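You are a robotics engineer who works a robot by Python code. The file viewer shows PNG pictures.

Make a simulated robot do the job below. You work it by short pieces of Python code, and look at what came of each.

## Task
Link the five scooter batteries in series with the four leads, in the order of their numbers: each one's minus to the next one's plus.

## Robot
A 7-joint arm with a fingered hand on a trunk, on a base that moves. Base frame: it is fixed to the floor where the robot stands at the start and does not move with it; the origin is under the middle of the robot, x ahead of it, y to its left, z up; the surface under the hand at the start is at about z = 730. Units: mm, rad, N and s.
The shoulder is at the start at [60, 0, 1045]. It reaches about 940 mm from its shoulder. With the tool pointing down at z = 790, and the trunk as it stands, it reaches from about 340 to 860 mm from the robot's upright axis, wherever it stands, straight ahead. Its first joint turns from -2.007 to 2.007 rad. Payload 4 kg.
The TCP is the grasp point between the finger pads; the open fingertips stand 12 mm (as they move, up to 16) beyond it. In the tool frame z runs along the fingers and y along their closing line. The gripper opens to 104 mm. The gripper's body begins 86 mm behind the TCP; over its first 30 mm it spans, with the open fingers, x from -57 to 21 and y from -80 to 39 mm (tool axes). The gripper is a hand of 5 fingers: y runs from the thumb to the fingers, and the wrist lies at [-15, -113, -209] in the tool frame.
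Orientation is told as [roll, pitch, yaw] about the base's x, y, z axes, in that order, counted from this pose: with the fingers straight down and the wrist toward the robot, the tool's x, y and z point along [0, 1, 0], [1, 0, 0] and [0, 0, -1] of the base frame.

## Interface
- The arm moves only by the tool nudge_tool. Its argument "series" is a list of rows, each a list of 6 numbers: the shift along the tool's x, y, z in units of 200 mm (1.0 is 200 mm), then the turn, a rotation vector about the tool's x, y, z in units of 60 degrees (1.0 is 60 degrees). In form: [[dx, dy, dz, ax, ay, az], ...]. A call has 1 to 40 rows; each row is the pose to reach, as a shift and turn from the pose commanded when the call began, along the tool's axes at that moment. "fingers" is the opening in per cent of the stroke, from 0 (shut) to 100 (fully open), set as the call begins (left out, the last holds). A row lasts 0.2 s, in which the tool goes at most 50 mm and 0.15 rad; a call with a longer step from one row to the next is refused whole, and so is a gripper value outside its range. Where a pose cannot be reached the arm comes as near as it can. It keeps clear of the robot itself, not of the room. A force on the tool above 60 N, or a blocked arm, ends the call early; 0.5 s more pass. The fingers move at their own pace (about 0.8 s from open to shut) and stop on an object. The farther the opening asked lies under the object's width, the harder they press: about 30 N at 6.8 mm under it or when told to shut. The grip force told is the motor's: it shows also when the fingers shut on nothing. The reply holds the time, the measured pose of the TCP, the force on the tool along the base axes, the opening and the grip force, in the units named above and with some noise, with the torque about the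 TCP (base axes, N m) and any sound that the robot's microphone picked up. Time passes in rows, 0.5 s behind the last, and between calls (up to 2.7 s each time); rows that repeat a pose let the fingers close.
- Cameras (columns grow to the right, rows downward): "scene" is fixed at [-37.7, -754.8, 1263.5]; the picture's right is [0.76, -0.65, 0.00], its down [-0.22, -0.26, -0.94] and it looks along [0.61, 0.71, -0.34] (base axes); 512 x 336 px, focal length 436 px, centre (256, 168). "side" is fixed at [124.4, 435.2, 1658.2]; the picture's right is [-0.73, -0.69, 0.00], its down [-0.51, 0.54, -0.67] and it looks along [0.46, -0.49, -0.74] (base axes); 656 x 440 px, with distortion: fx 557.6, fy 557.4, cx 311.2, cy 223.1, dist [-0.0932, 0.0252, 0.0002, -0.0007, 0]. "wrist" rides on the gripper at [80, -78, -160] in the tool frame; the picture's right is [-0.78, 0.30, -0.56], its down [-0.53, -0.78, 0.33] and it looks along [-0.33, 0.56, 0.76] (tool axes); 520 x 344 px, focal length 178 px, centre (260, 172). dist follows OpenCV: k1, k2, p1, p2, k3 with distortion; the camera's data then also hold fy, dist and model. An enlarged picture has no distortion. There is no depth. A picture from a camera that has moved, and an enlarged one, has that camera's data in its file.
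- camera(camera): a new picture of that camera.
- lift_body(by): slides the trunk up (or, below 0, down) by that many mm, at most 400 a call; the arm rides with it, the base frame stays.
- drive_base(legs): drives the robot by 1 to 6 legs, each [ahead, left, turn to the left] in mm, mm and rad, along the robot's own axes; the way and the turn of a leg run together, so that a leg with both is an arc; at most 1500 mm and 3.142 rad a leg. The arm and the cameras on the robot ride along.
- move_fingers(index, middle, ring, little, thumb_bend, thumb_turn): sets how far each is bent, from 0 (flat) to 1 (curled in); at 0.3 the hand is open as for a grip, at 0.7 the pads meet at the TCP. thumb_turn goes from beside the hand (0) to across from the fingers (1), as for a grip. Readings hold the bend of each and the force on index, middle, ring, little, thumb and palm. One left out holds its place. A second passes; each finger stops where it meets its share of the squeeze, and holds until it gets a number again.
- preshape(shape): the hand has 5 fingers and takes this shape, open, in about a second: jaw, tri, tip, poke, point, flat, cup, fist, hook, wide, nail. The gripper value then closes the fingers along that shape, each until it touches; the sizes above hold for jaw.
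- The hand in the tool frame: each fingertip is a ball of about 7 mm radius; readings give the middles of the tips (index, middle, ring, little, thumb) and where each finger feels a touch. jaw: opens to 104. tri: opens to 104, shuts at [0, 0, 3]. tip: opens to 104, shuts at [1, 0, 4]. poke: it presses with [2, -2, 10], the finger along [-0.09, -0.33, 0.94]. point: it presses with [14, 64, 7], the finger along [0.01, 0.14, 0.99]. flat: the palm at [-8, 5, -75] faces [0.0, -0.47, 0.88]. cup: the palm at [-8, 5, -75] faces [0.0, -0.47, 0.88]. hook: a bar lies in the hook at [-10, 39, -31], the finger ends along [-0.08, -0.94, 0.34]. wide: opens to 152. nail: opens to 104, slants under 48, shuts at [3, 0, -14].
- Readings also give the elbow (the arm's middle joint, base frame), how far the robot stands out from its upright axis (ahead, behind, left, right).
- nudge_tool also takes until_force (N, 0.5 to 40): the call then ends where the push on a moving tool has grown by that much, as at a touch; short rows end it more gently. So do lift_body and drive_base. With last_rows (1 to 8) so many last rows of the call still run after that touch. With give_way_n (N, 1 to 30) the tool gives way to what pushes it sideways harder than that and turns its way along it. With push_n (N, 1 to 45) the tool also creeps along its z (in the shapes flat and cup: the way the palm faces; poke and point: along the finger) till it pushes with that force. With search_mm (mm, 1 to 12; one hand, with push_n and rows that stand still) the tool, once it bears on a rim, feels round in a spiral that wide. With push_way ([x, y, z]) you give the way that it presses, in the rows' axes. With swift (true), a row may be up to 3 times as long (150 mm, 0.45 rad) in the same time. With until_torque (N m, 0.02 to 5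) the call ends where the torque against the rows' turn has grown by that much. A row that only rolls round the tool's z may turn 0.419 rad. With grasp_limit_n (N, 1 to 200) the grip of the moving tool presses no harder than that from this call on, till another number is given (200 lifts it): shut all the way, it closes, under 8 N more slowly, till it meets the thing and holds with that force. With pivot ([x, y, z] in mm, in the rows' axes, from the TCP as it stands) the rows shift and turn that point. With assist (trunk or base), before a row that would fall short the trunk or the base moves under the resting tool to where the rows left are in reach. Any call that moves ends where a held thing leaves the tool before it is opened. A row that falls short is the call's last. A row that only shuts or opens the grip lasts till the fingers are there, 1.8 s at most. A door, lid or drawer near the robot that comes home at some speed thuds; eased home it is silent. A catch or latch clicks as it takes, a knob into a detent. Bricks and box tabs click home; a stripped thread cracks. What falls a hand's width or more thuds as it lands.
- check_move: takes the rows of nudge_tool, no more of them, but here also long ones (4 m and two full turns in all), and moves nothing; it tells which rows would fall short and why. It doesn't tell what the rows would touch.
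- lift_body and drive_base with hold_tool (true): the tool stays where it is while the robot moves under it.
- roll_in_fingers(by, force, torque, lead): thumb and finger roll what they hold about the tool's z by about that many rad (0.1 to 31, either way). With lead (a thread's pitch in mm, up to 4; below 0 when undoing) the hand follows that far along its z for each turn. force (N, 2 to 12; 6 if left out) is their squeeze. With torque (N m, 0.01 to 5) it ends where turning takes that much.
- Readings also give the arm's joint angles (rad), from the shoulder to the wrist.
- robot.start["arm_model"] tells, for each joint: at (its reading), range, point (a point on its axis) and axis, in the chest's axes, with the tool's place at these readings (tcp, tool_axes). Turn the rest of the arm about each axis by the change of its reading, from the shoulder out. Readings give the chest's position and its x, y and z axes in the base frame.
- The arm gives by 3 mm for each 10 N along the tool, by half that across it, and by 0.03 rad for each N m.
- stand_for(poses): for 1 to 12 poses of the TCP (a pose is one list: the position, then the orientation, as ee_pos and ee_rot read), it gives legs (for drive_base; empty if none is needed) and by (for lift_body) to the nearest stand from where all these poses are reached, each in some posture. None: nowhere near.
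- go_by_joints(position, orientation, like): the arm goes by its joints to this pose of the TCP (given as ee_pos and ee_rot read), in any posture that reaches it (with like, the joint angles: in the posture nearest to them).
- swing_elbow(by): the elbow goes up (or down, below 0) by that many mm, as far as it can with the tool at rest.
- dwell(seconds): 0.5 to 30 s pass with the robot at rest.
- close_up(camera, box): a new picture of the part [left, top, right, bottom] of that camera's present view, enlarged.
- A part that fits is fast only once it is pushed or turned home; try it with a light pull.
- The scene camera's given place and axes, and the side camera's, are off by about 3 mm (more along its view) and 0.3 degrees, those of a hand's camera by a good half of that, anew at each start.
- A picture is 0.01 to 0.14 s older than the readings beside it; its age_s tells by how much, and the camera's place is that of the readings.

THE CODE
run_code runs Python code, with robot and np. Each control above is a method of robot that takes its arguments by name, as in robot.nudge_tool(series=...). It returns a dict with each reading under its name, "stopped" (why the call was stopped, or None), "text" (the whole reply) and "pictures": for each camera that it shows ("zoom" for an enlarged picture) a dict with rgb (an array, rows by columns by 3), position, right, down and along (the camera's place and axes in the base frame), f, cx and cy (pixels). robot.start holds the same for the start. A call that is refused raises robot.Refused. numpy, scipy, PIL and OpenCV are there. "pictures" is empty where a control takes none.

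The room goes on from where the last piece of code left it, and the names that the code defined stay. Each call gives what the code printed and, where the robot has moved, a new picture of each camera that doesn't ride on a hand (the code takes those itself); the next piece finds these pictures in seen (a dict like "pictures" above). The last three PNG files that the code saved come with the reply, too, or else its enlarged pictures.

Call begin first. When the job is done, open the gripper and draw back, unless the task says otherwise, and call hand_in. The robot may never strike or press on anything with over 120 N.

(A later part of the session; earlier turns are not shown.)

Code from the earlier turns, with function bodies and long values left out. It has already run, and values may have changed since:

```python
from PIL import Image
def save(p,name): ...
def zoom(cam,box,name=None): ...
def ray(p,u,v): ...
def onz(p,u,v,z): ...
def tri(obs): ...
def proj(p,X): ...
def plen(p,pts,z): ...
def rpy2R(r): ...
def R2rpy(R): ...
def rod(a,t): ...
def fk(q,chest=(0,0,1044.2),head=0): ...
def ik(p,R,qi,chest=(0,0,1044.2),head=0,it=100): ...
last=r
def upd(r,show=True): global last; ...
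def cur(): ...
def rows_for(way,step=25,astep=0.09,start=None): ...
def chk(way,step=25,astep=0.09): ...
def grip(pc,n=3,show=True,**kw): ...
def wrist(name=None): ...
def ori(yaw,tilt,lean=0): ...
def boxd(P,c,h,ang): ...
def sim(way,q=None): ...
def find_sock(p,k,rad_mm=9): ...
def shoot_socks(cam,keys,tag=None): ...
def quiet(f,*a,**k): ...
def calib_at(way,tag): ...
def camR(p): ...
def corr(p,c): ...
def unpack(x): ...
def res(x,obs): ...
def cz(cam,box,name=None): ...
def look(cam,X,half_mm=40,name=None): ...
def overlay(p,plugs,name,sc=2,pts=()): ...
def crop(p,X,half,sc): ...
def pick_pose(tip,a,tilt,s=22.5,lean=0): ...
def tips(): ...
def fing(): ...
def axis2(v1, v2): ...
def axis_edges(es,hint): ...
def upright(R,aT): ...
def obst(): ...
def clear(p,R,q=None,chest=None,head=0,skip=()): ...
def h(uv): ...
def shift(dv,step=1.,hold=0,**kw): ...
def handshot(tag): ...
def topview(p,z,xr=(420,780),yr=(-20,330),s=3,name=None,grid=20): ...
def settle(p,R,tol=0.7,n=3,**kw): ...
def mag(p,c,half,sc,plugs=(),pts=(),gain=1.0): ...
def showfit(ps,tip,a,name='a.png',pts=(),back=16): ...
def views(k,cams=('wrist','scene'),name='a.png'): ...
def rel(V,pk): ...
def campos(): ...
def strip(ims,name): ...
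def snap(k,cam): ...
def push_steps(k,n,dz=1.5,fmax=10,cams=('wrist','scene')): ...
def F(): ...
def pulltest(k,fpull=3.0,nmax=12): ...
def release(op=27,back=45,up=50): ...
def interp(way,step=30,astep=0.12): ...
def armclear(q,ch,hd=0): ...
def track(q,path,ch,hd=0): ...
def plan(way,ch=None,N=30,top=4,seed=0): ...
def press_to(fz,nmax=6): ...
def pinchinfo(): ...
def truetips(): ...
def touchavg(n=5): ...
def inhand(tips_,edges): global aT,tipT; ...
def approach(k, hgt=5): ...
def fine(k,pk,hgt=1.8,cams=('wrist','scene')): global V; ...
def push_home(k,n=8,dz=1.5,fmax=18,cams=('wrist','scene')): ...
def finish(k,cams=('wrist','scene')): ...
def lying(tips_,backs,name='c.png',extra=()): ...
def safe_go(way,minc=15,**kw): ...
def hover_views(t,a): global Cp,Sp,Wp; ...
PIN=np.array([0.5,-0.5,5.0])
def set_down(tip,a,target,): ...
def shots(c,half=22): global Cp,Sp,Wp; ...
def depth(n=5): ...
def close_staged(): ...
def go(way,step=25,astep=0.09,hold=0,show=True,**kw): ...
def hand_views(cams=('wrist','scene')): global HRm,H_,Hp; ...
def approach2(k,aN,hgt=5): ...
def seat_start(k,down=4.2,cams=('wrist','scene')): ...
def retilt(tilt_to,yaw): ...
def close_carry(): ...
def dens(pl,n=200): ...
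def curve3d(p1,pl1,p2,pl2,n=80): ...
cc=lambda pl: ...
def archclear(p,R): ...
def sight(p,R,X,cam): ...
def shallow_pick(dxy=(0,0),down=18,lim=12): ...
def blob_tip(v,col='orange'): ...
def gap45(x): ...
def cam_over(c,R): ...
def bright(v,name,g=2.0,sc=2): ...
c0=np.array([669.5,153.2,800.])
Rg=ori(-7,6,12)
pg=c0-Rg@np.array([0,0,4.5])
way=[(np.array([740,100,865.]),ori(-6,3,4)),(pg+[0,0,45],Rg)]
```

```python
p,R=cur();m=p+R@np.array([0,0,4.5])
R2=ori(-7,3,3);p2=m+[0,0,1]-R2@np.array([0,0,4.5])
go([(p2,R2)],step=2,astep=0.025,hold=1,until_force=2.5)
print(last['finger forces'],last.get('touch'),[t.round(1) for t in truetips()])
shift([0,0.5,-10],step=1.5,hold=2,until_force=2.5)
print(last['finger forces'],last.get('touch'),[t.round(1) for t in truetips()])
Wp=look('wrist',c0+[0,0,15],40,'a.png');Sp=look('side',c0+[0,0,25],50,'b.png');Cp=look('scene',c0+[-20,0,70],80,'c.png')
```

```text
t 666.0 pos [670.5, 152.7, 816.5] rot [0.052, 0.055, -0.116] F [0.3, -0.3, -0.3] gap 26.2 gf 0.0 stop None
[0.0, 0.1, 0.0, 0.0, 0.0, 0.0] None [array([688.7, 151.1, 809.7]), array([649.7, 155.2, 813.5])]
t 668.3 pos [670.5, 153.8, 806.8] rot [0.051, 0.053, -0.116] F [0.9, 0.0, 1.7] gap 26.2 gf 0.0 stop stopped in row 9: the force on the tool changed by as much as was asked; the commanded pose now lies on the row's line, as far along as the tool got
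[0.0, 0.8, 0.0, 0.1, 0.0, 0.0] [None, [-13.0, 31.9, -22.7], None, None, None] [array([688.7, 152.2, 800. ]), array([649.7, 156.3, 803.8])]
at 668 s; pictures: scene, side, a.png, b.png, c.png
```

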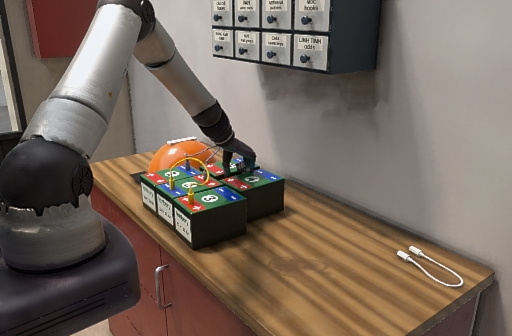

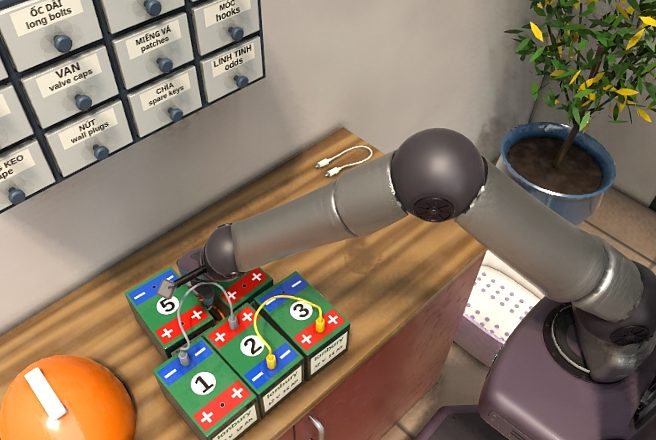

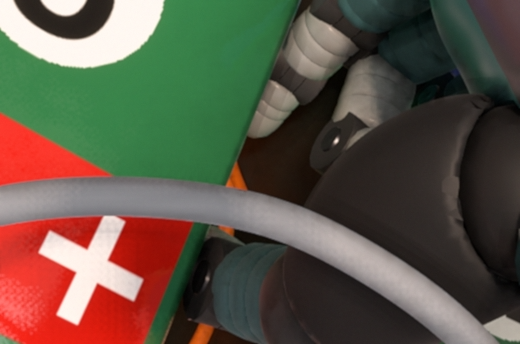

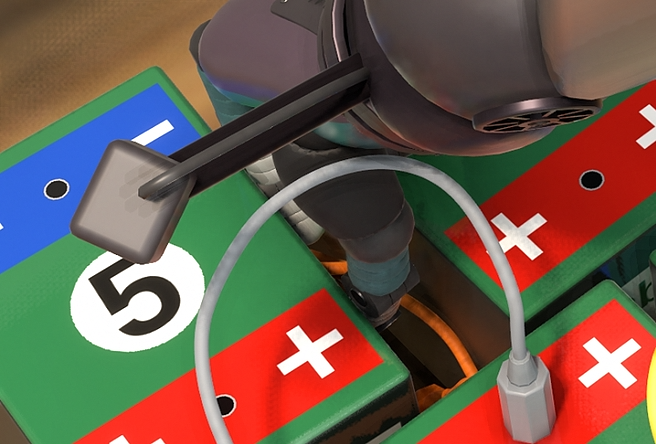

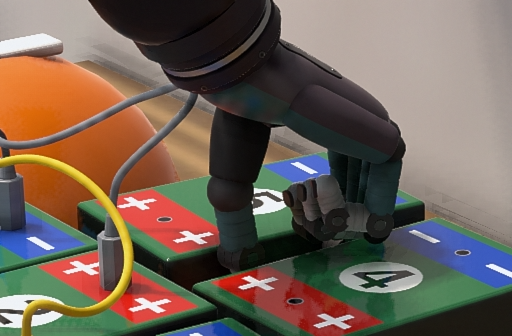

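```python
grip(16,n=4,grasp_limit_n=12);pinchinfo()
grip(9,n=4);pinchinfo()
grip(0,n=5);pinchinfo()
Wp=look('wrist',c0+[0,0,15],40,'a.png');Sp=look('side',c0+[0,0,25],50,'b.png')
```

```text
t 670.0 pos [670.2, 153.7, 806.9] rot [0.053, 0.054, -0.115] F [-0.6, -1.6, 0.5] gap 10.7 gf 0.0 stop None
gap 10.7 gf 0.0 ff [0.6, 0.0, 0.0, 0.0, 0.1, 0.0] tips [1.1, 11.2, 3.7] [-0.1, -11.0, 1.9] touch [[4.7, 24.7, -24.0], None, None, None, None] F [0.03, -0.83, 0.79]
t 671.8 pos [670.1, 153.6, 806.8] rot [0.053, 0.054, -0.115] F [-0.4, 0.1, 1.0] gap 8.6 gf 1.2 stop None
gap 8.6 gf 1.2 ff [0.6, 0.0, 0.0, 0.0, 0.1, 0.1] tips [0.7, 7.9, 3.3] [0.4, -10.2, 2.4] touch [[6.3, 22.2, -22.2], None, None, None, None] F [-0.05, -0.74, 0.55]
t 673.0 pos [670.6, 153.3, 806.8] rot [0.053, 0.054, -0.115] F [0.9, -2.9, 0.1] gap 5.9 gf 5.2 stop None
gap 5.9 gf 5.2 ff [0.9, 0.0, 0.1, 0.1, 0.0, 0.0] tips [1.9, 7.2, 3.6] [-0.4, -9.2, 1.6] touch [[7.8, 20.3, -20.6], None, None, None, None] F [0.19, -1.55, 0.77]
at 673 s; pictures: scene, side, a.png, b.png
```

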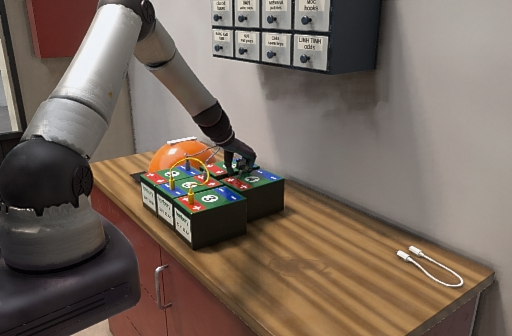

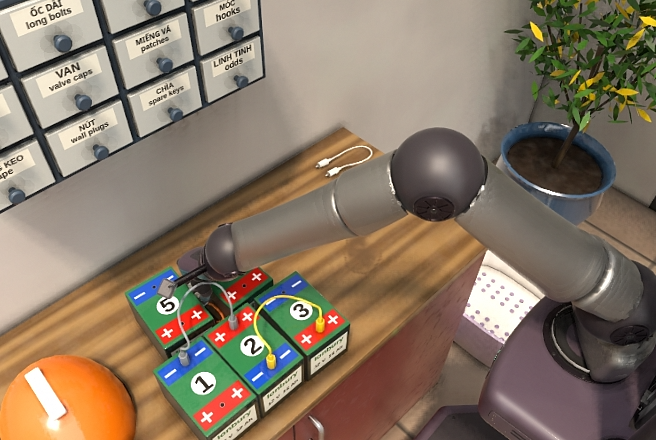

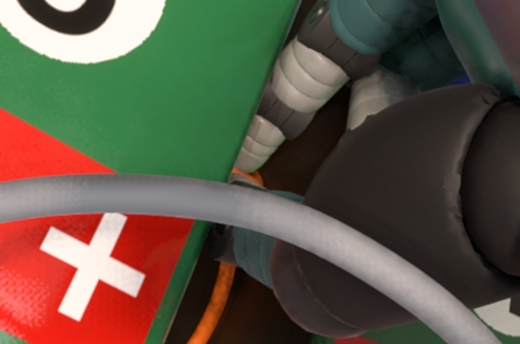

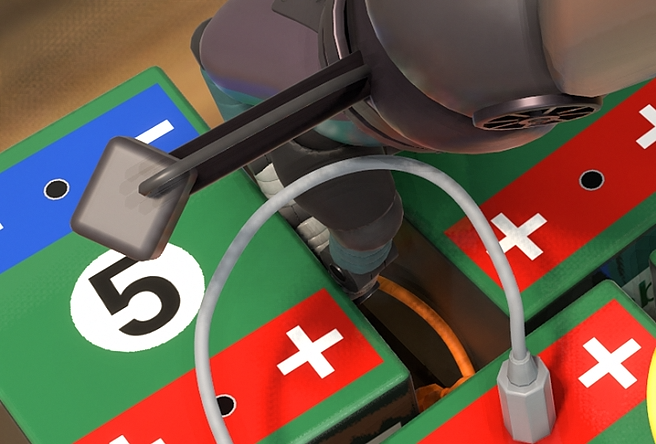

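```python
shift([0,-1.2,0.8],step=1,hold=4);pinchinfo()
shift([0,0,12],step=2,hold=2,until_force=4);pinchinfo()
Wp=look('wrist',c0+[0,0,15],40,'a.png');Sp=look('side',c0+[0,0,25],50,'b.png')
```

```text
t 674.3 pos [669.8, 152.7, 809.5] rot [0.053, 0.054, -0.115] F [0.5, 0.6, 0.1] gap 3.9 gf 5.1 stop None
gap 3.9 gf 5.1 ff [0.0, 0.1, 0.0, 0.0, 0.0, 0.0] tips [0.4, 7.3, 4.3] [-0.4, -9.3, 2.8] touch None F [-0.01, 0.05, -0.34]
t 676.6 pos [670.5, 152.1, 819.9] rot [0.053, 0.054, -0.115] F [-0.8, -0.7, -0.6] gap 0.0 gf 10.4 stop None
gap 0.0 gf 10.4 ff [0.1, 0.0, 0.0, 0.0, 0.0, 0.0] tips [3.3, 6.6, 3.9] [1.3, -7.8, 3.1] touch None F [-0.05, 0.11, -0.18]
at 677 s; pictures: scene, side, a.png, b.png
```

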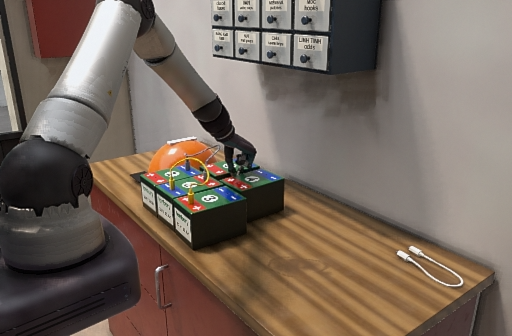

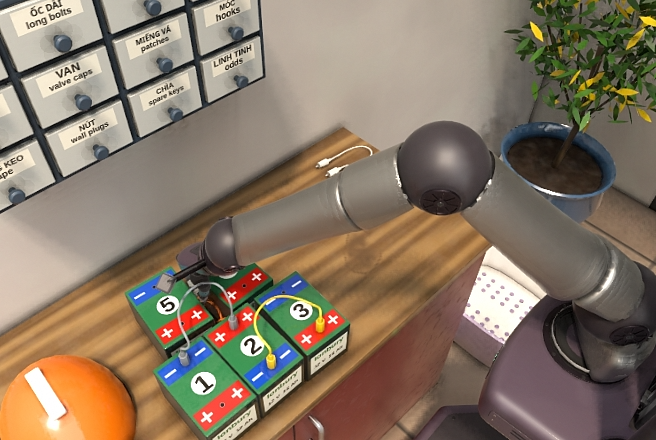

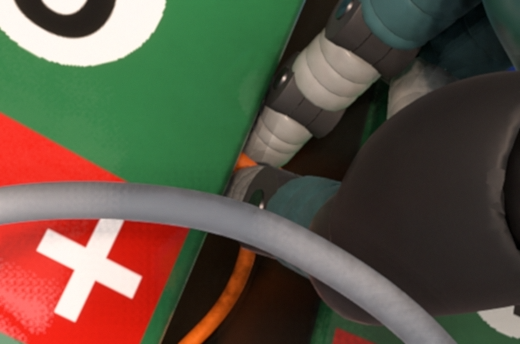

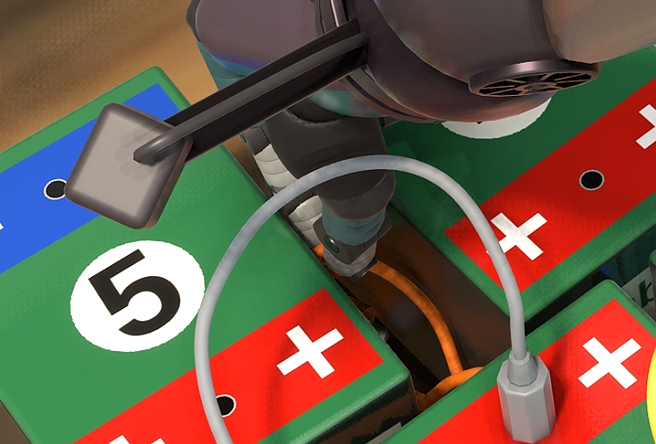

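```python
shift([0,-1,20],step=3,hold=1,until_force=4);pinchinfo()
p,R=cur()
Wp=look('wrist',p+[0,0,-10],40,'a.png');Sp=look('side',p+[0,0,-15],50,'b.png');Cp=look('scene',p,50,'c.png')
```

```text
t 678.9 pos [670.8, 151.8, 840.5] rot [0.053, 0.054, -0.115] F [-0.1, 0.3, -0.6] gap 0.0 gf 10.0 stop None
gap 0.0 gf 10.0 ff [0.0, 0.0, 0.0, 0.1, 0.0, 0.1] tips [3.3, 6.0, 4.7] [1.5, -8.4, 4.6] touch None F None
at 679 s; pictures: scene, side, a.png, b.png, c.png
```

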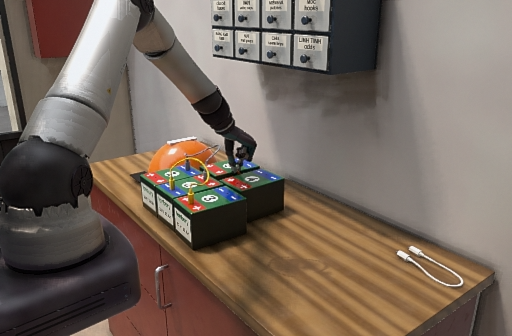

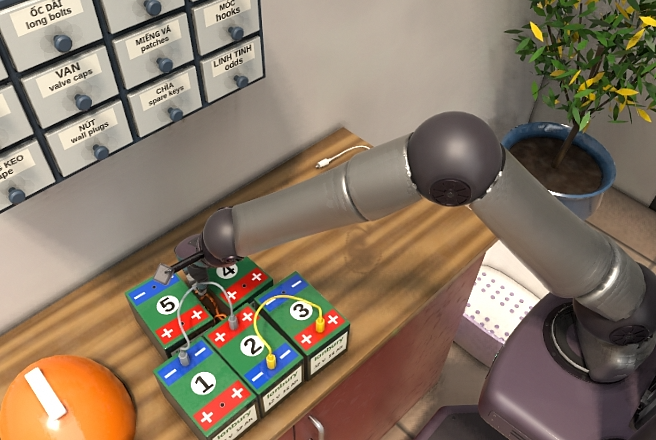

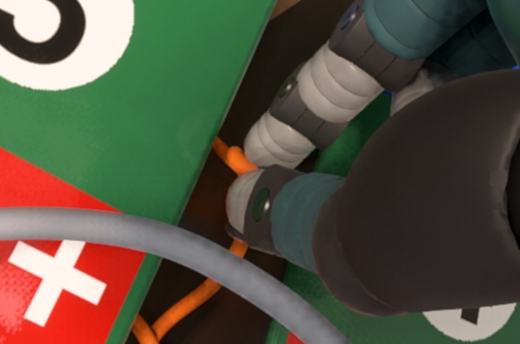

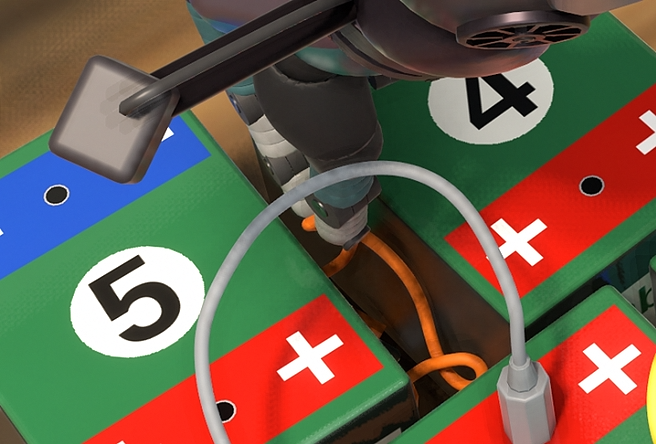

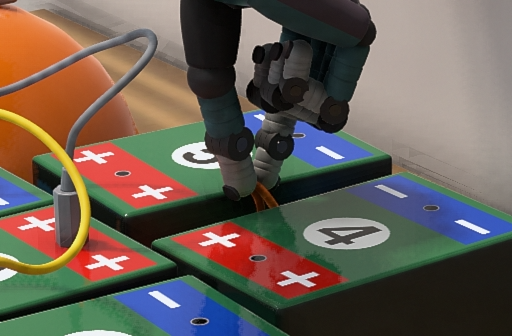

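```python
shift([0,-1,45],step=5,hold=1,until_force=4);pinchinfo()
p,R=cur()
Wp=look('wrist',p+[0,0,-10],30,'a.png');Sp=look('side',p+[0,0,-35],60,'b.png');Cp=look('scene',p+[0,0,-15],40,'c.png')
```

```text
t 681.6 pos [671.1, 150.6, 884.9] rot [0.053, 0.054, -0.115] F [0.7, 0.3, -0.8] gap 0.0 gf 12.6 stop None
gap 0.0 gf 12.6 ff [0.0, 0.0, 0.0, 0.0, 0.1, 0.0] tips [0.6, 5.8, 4.5] [0.1, -9.5, 3.7] touch None F None
at 684 s; pictures: scene, side, a.png, b.png, c.png
```

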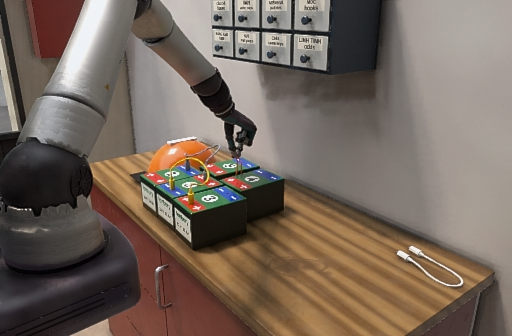

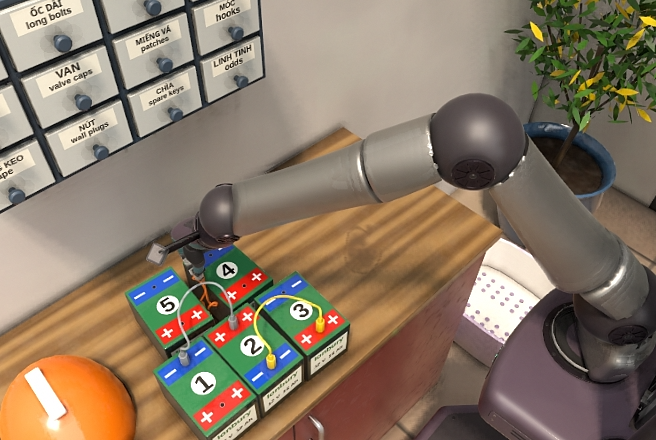

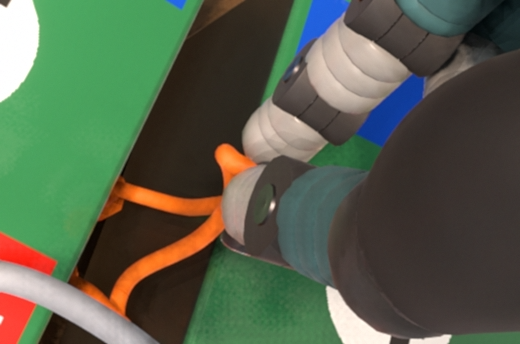

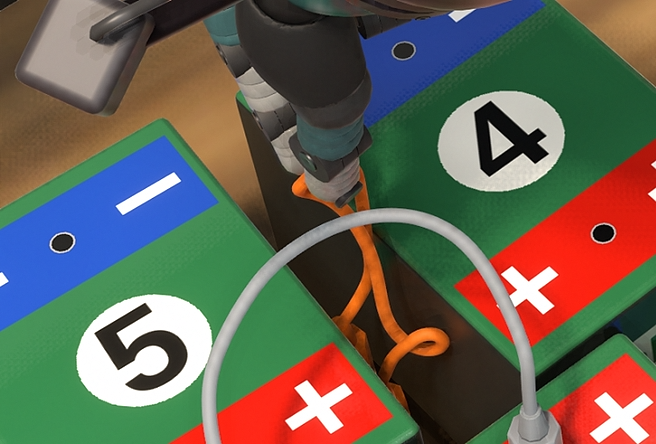

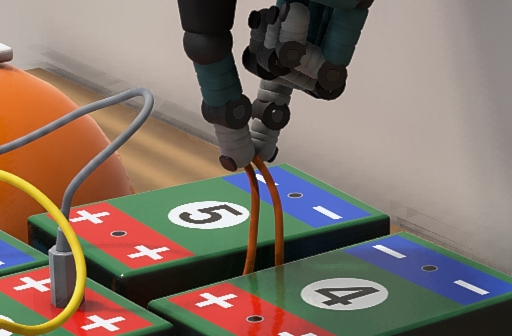

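```python
p,R=cur()
sim([(p+[-5,0,110],R)])
shift([-5,0,110],step=5,hold=1,until_force=4);pinchinfo()
p,R=cur()
Wp=look('wrist',p+[0,0,-60],60,'a.png');Sp=look('side',p+[0,0,-80],90,'b.png');Cp=look('scene',p+[0,0,-80],100,'c.png')
```

```text
sim: clear (47.0, 'cab') err 0.0 q [-0.59  0.64 -0.05  1.27 -0.42  0.77  0.92]
t 689.7 pos [665.0, 150.9, 995.5] rot [0.053, 0.054, -0.115] F [0.5, -0.2, -0.1] gap 0.0 gf 12.5 stop None
gap 0.0 gf 12.5 ff [0.0, 0.1, 0.0, 0.0, 0.0, 0.0] tips [0.6, 5.8, 4.5] [0.1, -9.5, 3.7] touch None F None
at 692 s; pictures: scene, side, a.png, b.png, c.png
```

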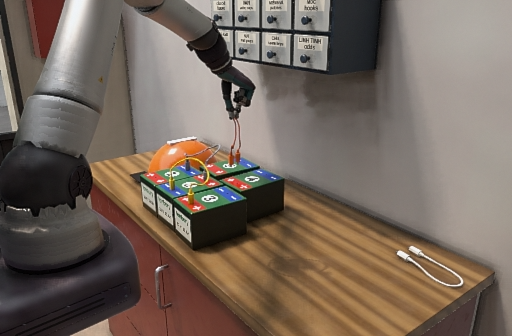

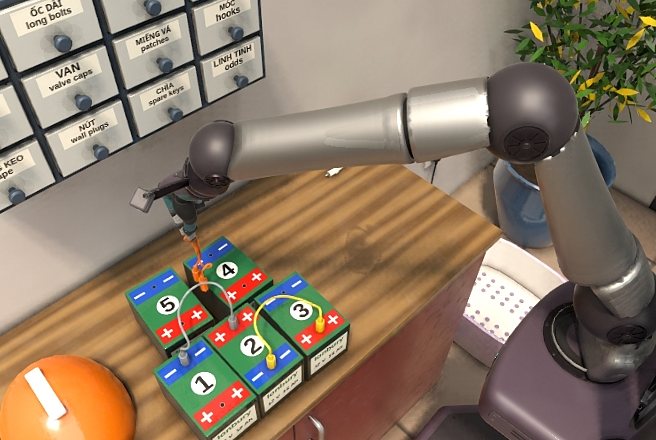

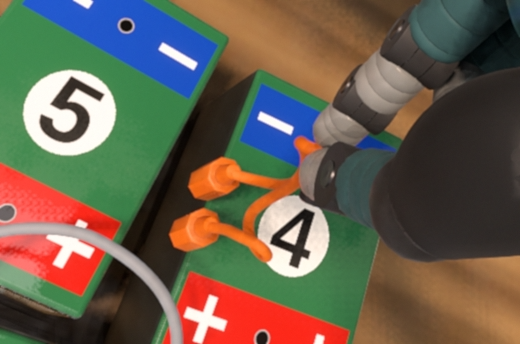

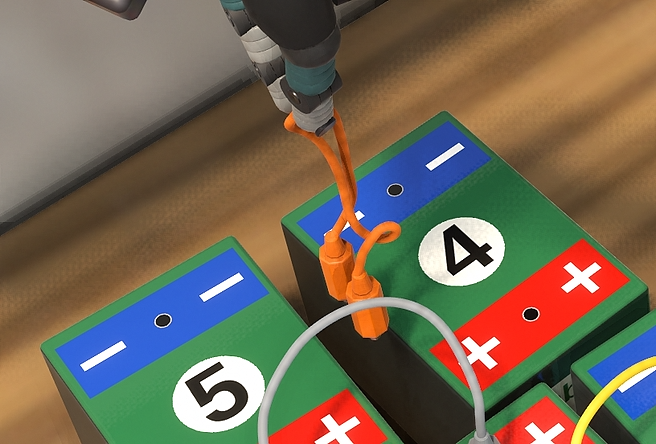

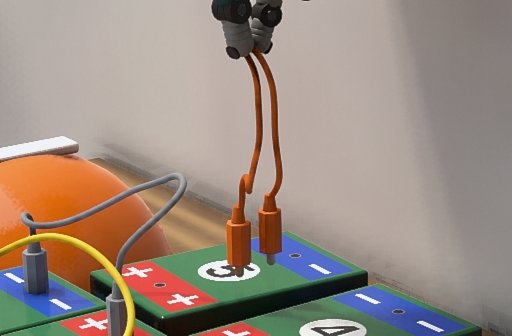

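```python
shift([12,-30,-8],step=4,hold=4)
p,R=cur()
c=p+[0,0,-120]
Wp=look('wrist',c,35,'a.png');Sp=look('side',c,35,'b.png');Cp=look('scene',c,35,'c.png')
```

```text
t 696.4 pos [676.9, 122.2, 987.9] rot [0.053, 0.054, -0.115] F [0.0, 0.1, -0.2] gap 0.0 gf 12.1 stop None
at 698 s; pictures: scene, side, a.png, b.png, c.png
```

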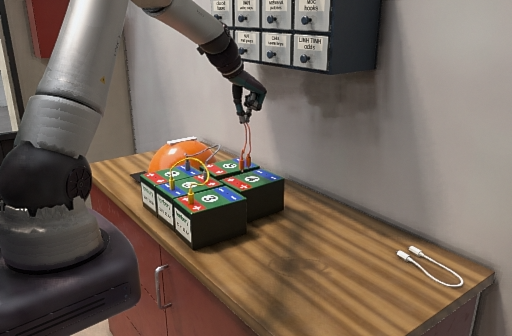

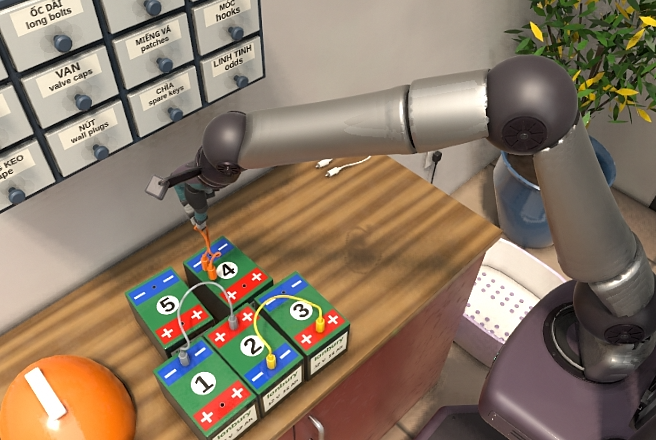

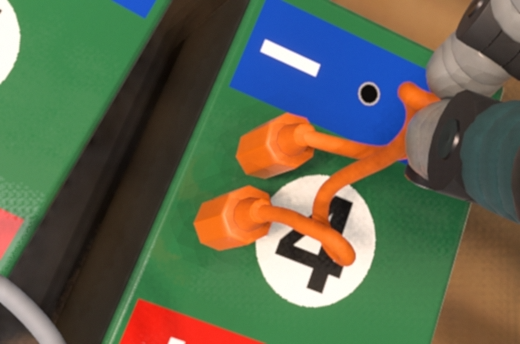

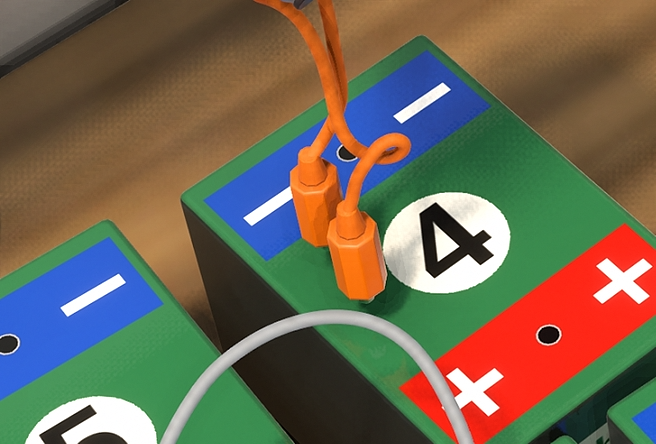

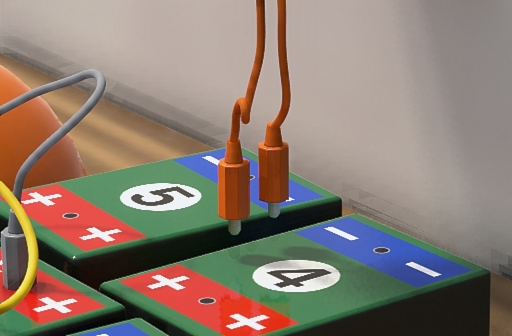

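```python
print(tri([(Sp,349,205),(Cp,234,142),(Wp,262,212)]),tri([(Sp,308,150),(Cp,273,124),(Wp,305,135)]),tri([(Sp,367,300),(Cp,235,234)]))
print(cur()[0])
```

```text
(array([664.39, 121.94, 884.25]), [0.81, 0.25, 0.79]) (array([685.46, 119.15, 889.17]), [0.98, 0.48, 0.6]) (array([664.61, 122.45, 839.22]), [0.19, 0.19])
[676.9 122.2 987.9]
at 698 s; pictures: none, as the robot has not moved
```

```python
p0_,R=cur()
go([(p0_+[0,1,-12],R),(p0_+[8,1,-14],R),(p0_+[17,0,-15.5],R),(p0_+[18,-4,-18],R),(p0_+[17,-20,-20],R),(p0_+[15,-40,-25],R)],step=2.5,hold=2)
c=np.array([680,110,860.])
Wp=look('wrist',c,45,'a.png');Sp=look('side',c,35,'b.png');Cp=look('scene',c+[0,0,30],35,'c.png')
```

```text
t 704.2 pos [691.5, 81.0, 963.6] rot [0.053, 0.054, -0.115] F [0.3, -0.1, 0.2] gap 0.0 gf 12.0 stop None
at 704 s; pictures: scene, side, a.png, b.png, c.png
```

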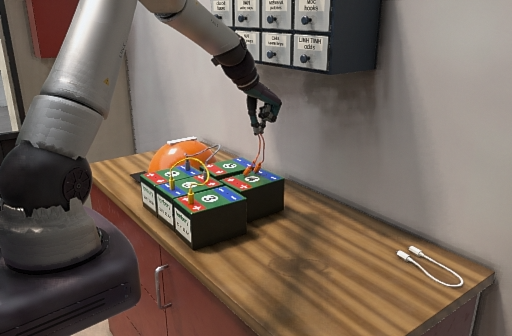

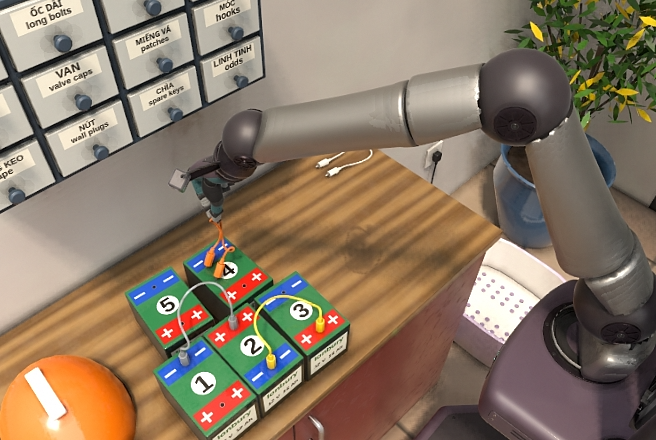

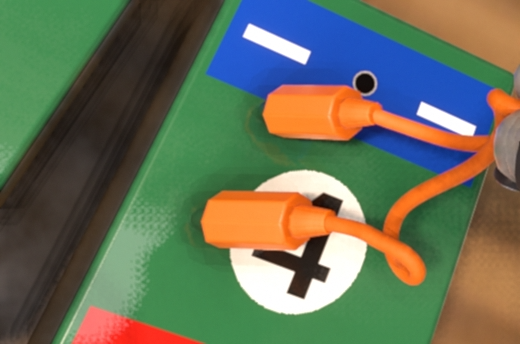

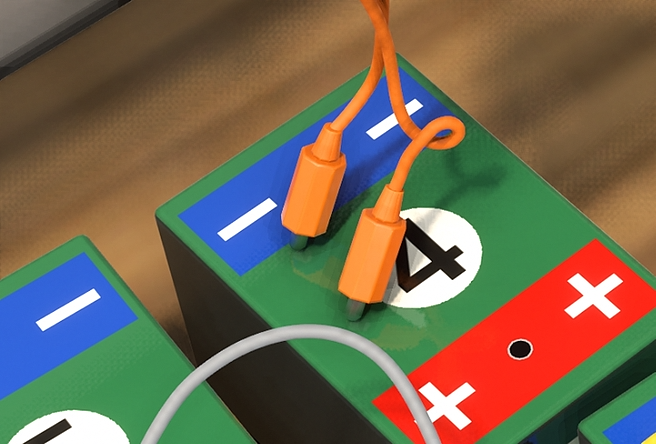

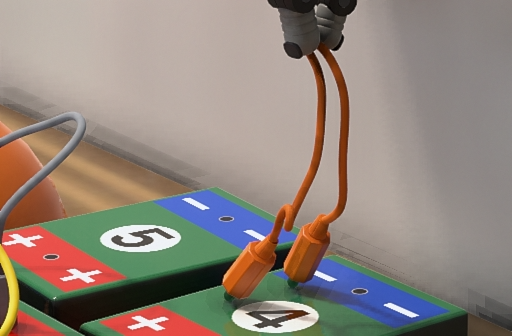

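```python
way=[(np.array([688,50,943.]),ori(-5,10,2)),(np.array([686,22,915.]),ori(-4,20,0)),(np.array([685,4,882.]),ori(-3,28,0))]
safe_go(way,step=4,astep=0.03,hold=2)
c=np.array([680,80,850.])
Wp=look('wrist',c,55,'a.png');Sp=look('side',c,35,'b.png');Cp=look('scene',c+[0,-20,10],35,'c.png')
```

```text
sim: clear (54.1, 'cab') err 0.0001 q [ 0.31  0.77  0.56  1.69 -0.17  0.05  0.36]
t 711.0 pos [685.4, 4.4, 881.7] rot [0.485, -0.002, -0.053] F [-0.1, 0.5, 0.4] gap 0.0 gf 12.2 stop None
at 711 s; pictures: scene, side, a.png, b.png, c.png
```

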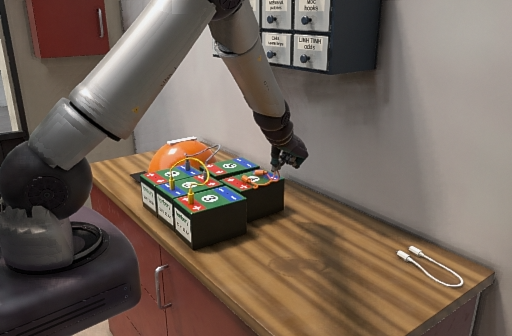

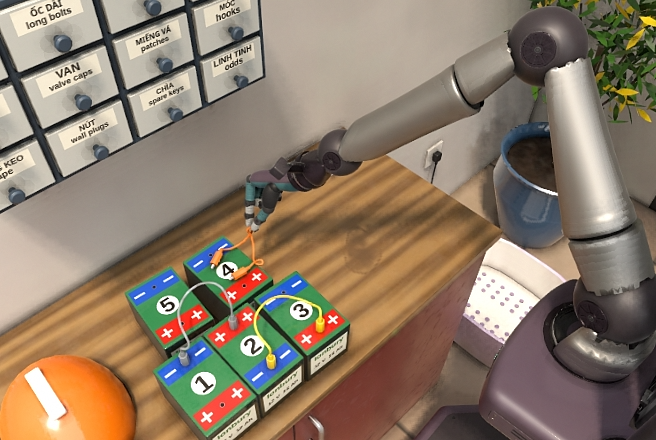

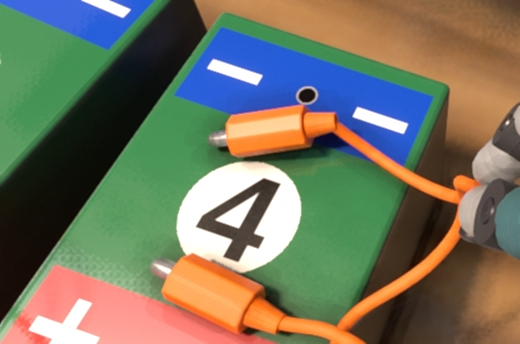

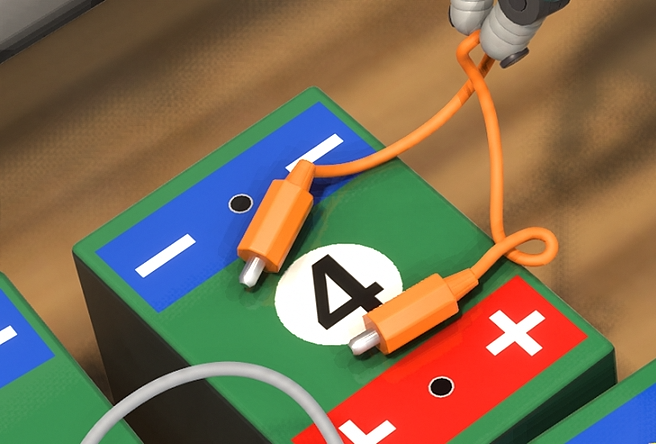

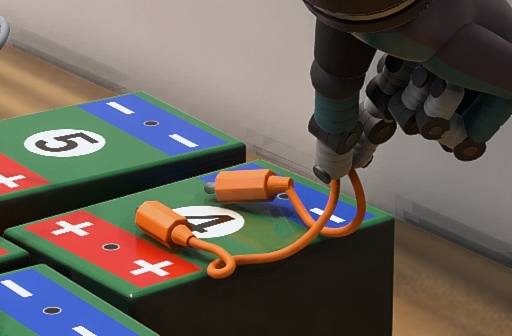

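```python
way=[(np.array([684,6,865.]),ori(-3,30,0)),(np.array([683,10,850.]),ori(-3,32,0))]
go(way,step=3,astep=0.03,hold=2,until_force=3)
c=np.array([680,70,840.])
Wp=look('wrist',c,65,'a.png');Sp=look('side',c,35,'b.png');Cp=look('scene',c+[0,-20,10],35,'c.png')
```

```text
t 714.0 pos [684.0, 7.7, 849.1] rot [0.558, 0.002, -0.055] F [0.4, -0.2, -0.1] gap 0.0 gf 12.2 stop None
at 714 s; pictures: scene, side, a.png, b.png, c.png
```

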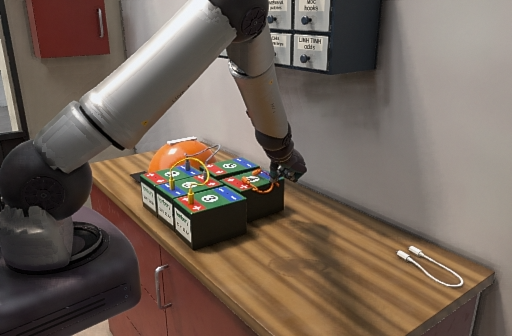

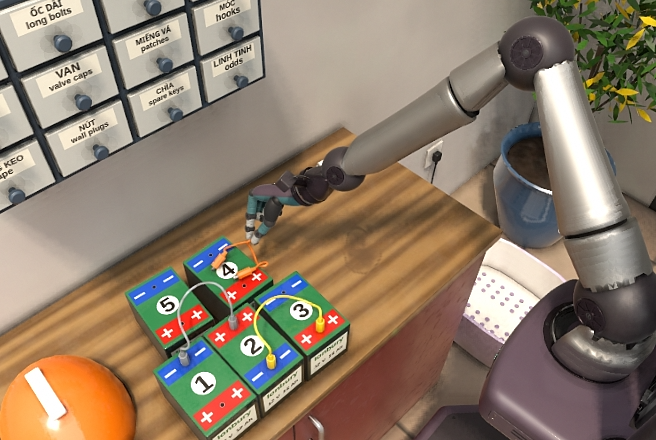

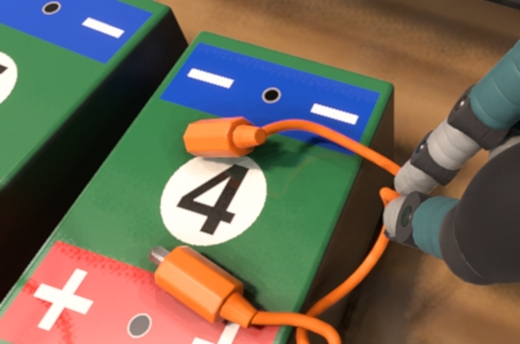

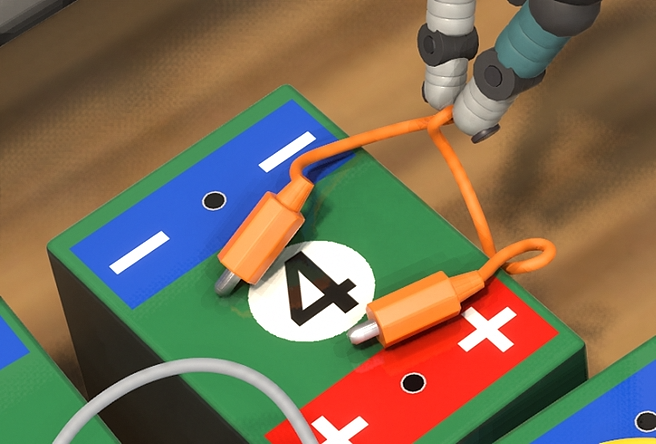

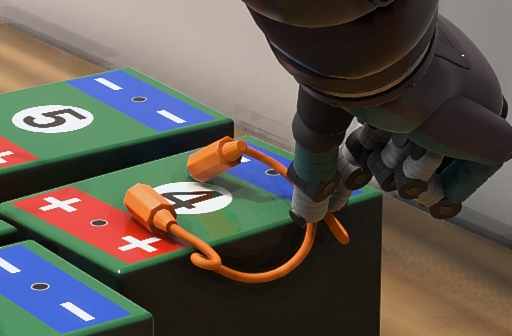

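```python
ims=[]
c=np.array([680,55,835.])
for pc in (5,9,14,22,30):
    grip(pc,n=3,show=False)
    ims.append(look('scene',c,35)['rgb'])
Image.fromarray(np.vstack([np.hstack(ims[:2]),np.hstack(ims[2:4]),np.hstack([ims[4],ims[4]*0])])).save('a.png')
Sp=look('side',c,35,'b.png');Wp=look('wrist',c,65,'c.png')
```

```text
at 720 s; pictures: scene, side, a.png, b.png, c.png
```

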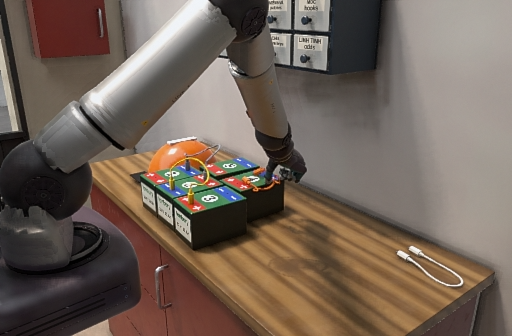

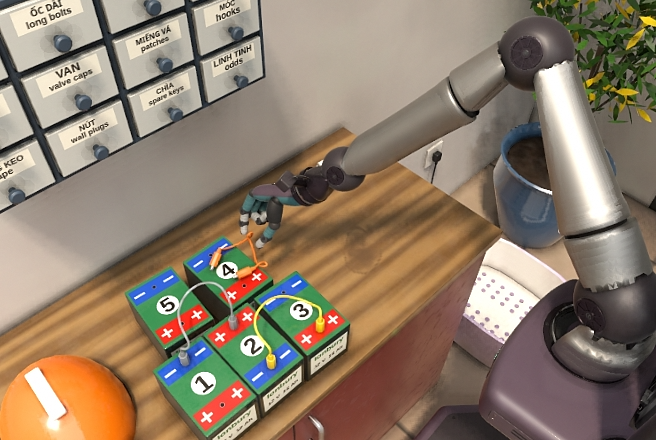

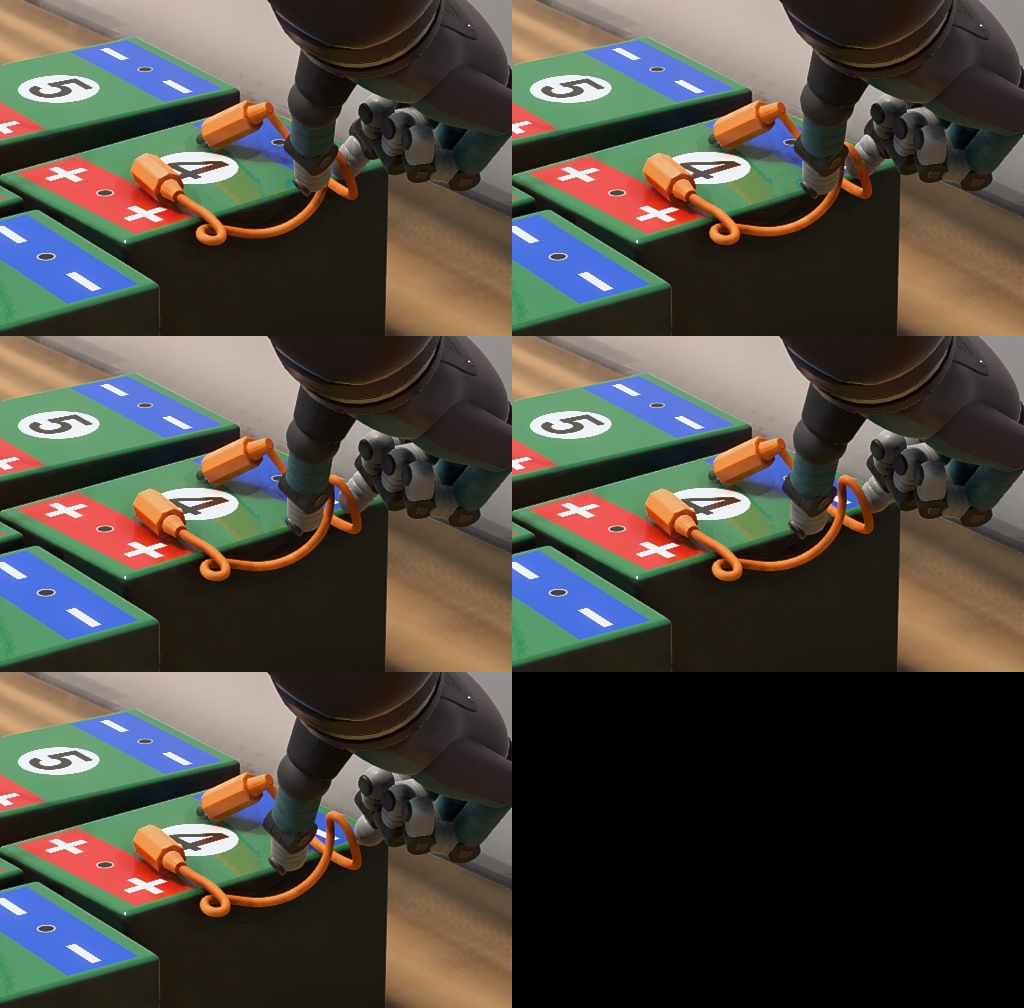

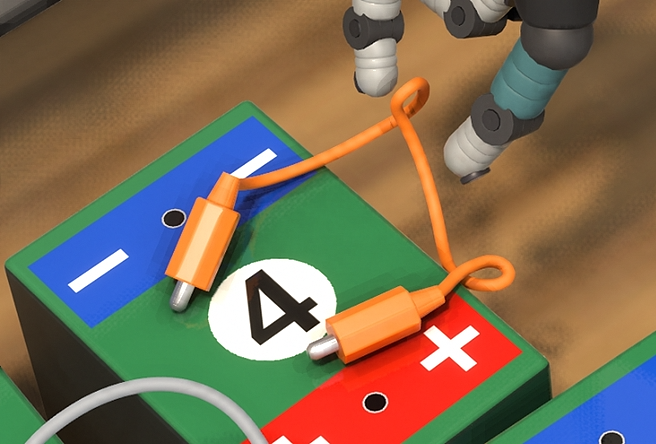

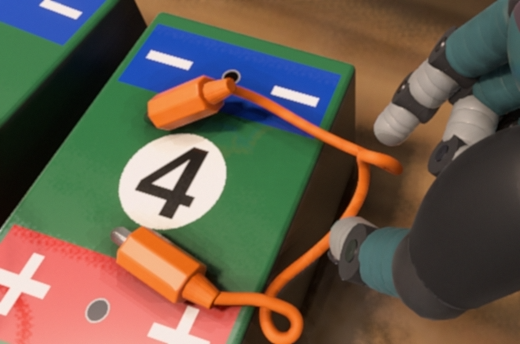

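```python
p,R=cur()
go([(p+[0,-3,45],R),(np.array([700,60,905.]),ori(0,30))],step=6,hold=2,until_force=3)
c=np.array([690,85,840.])
Wp=look('wrist',c,40,'a.png');Sp=look('side',c,30,'b.png');Cp=look('scene',c,30,'c.png')
```

```text
t 724.5 pos [699.0, 62.5, 905.5] rot [0.527, -0.002, 0.001] F [0.4, -0.5, 0.1] gap 28.7 gf 0.1 stop None
at 725 s; pictures: scene, side, a.png, b.png, c.png
```

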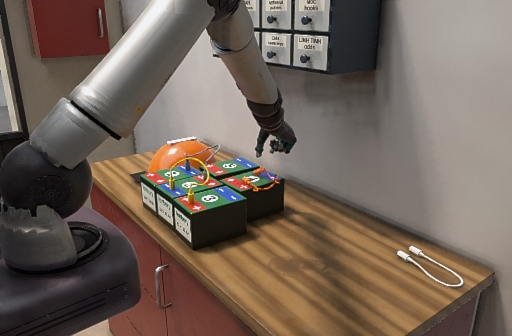

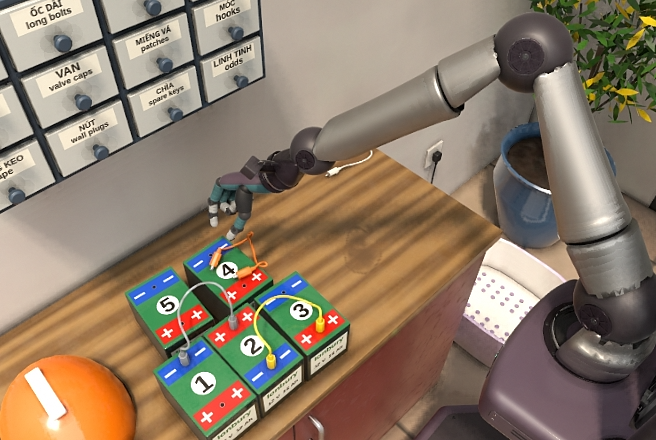

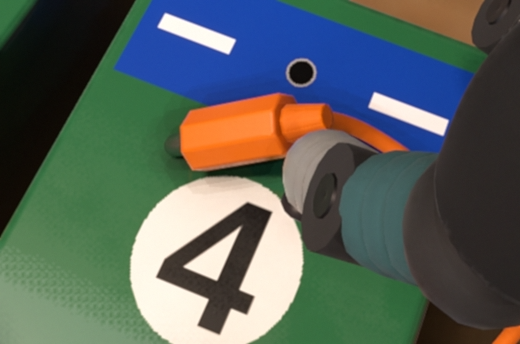

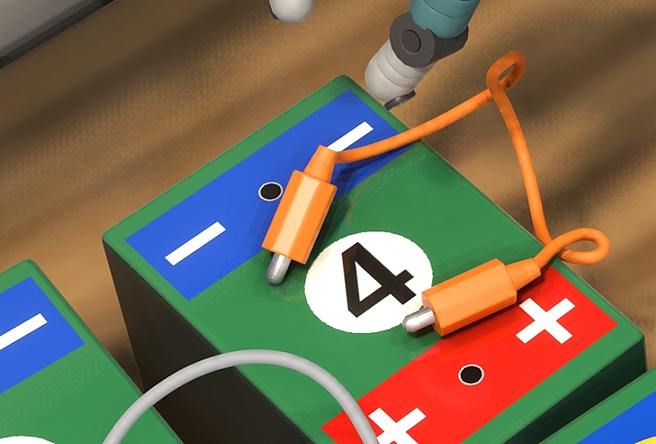

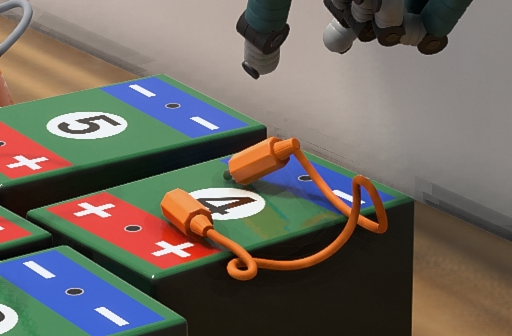

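```python
tB,aB=lying([(Wp,165,148),(Sp,273,283),(Cp,223,176)],[(Wp,330,117),(Sp,326,151),(Cp,297,144)],'a.png')
print('aB',aB,'PIN',PIN)
tA,aA=lying([(Sp,404,324),],[(Sp,538,266)],'b.png') if False else (None,None)
print(onz(Sp,404,324,835.3),onz(Sp,538,266,835.3),tri([(Sp,538,266),(Cp,210,232)]))
```

```text
tip [690.49 109.12 830.24] [1.02, 0.58, 0.63] back [703.48  72.58 852.5 ] [0.75, 0.09, 0.82] len 44.7 yaw 19.6 mid [697.03  90.73 841.44]
aB [-0.29  0.82 -0.5 ] PIN [ 0.5 -0.5  5. ]
[645.95  93.02 835.3 ] [632.62  49.7  835.3 ] (array([633.01,  49.47, 835.16]), [0.27, 0.27])
at 725 s; pictures: a.png
```

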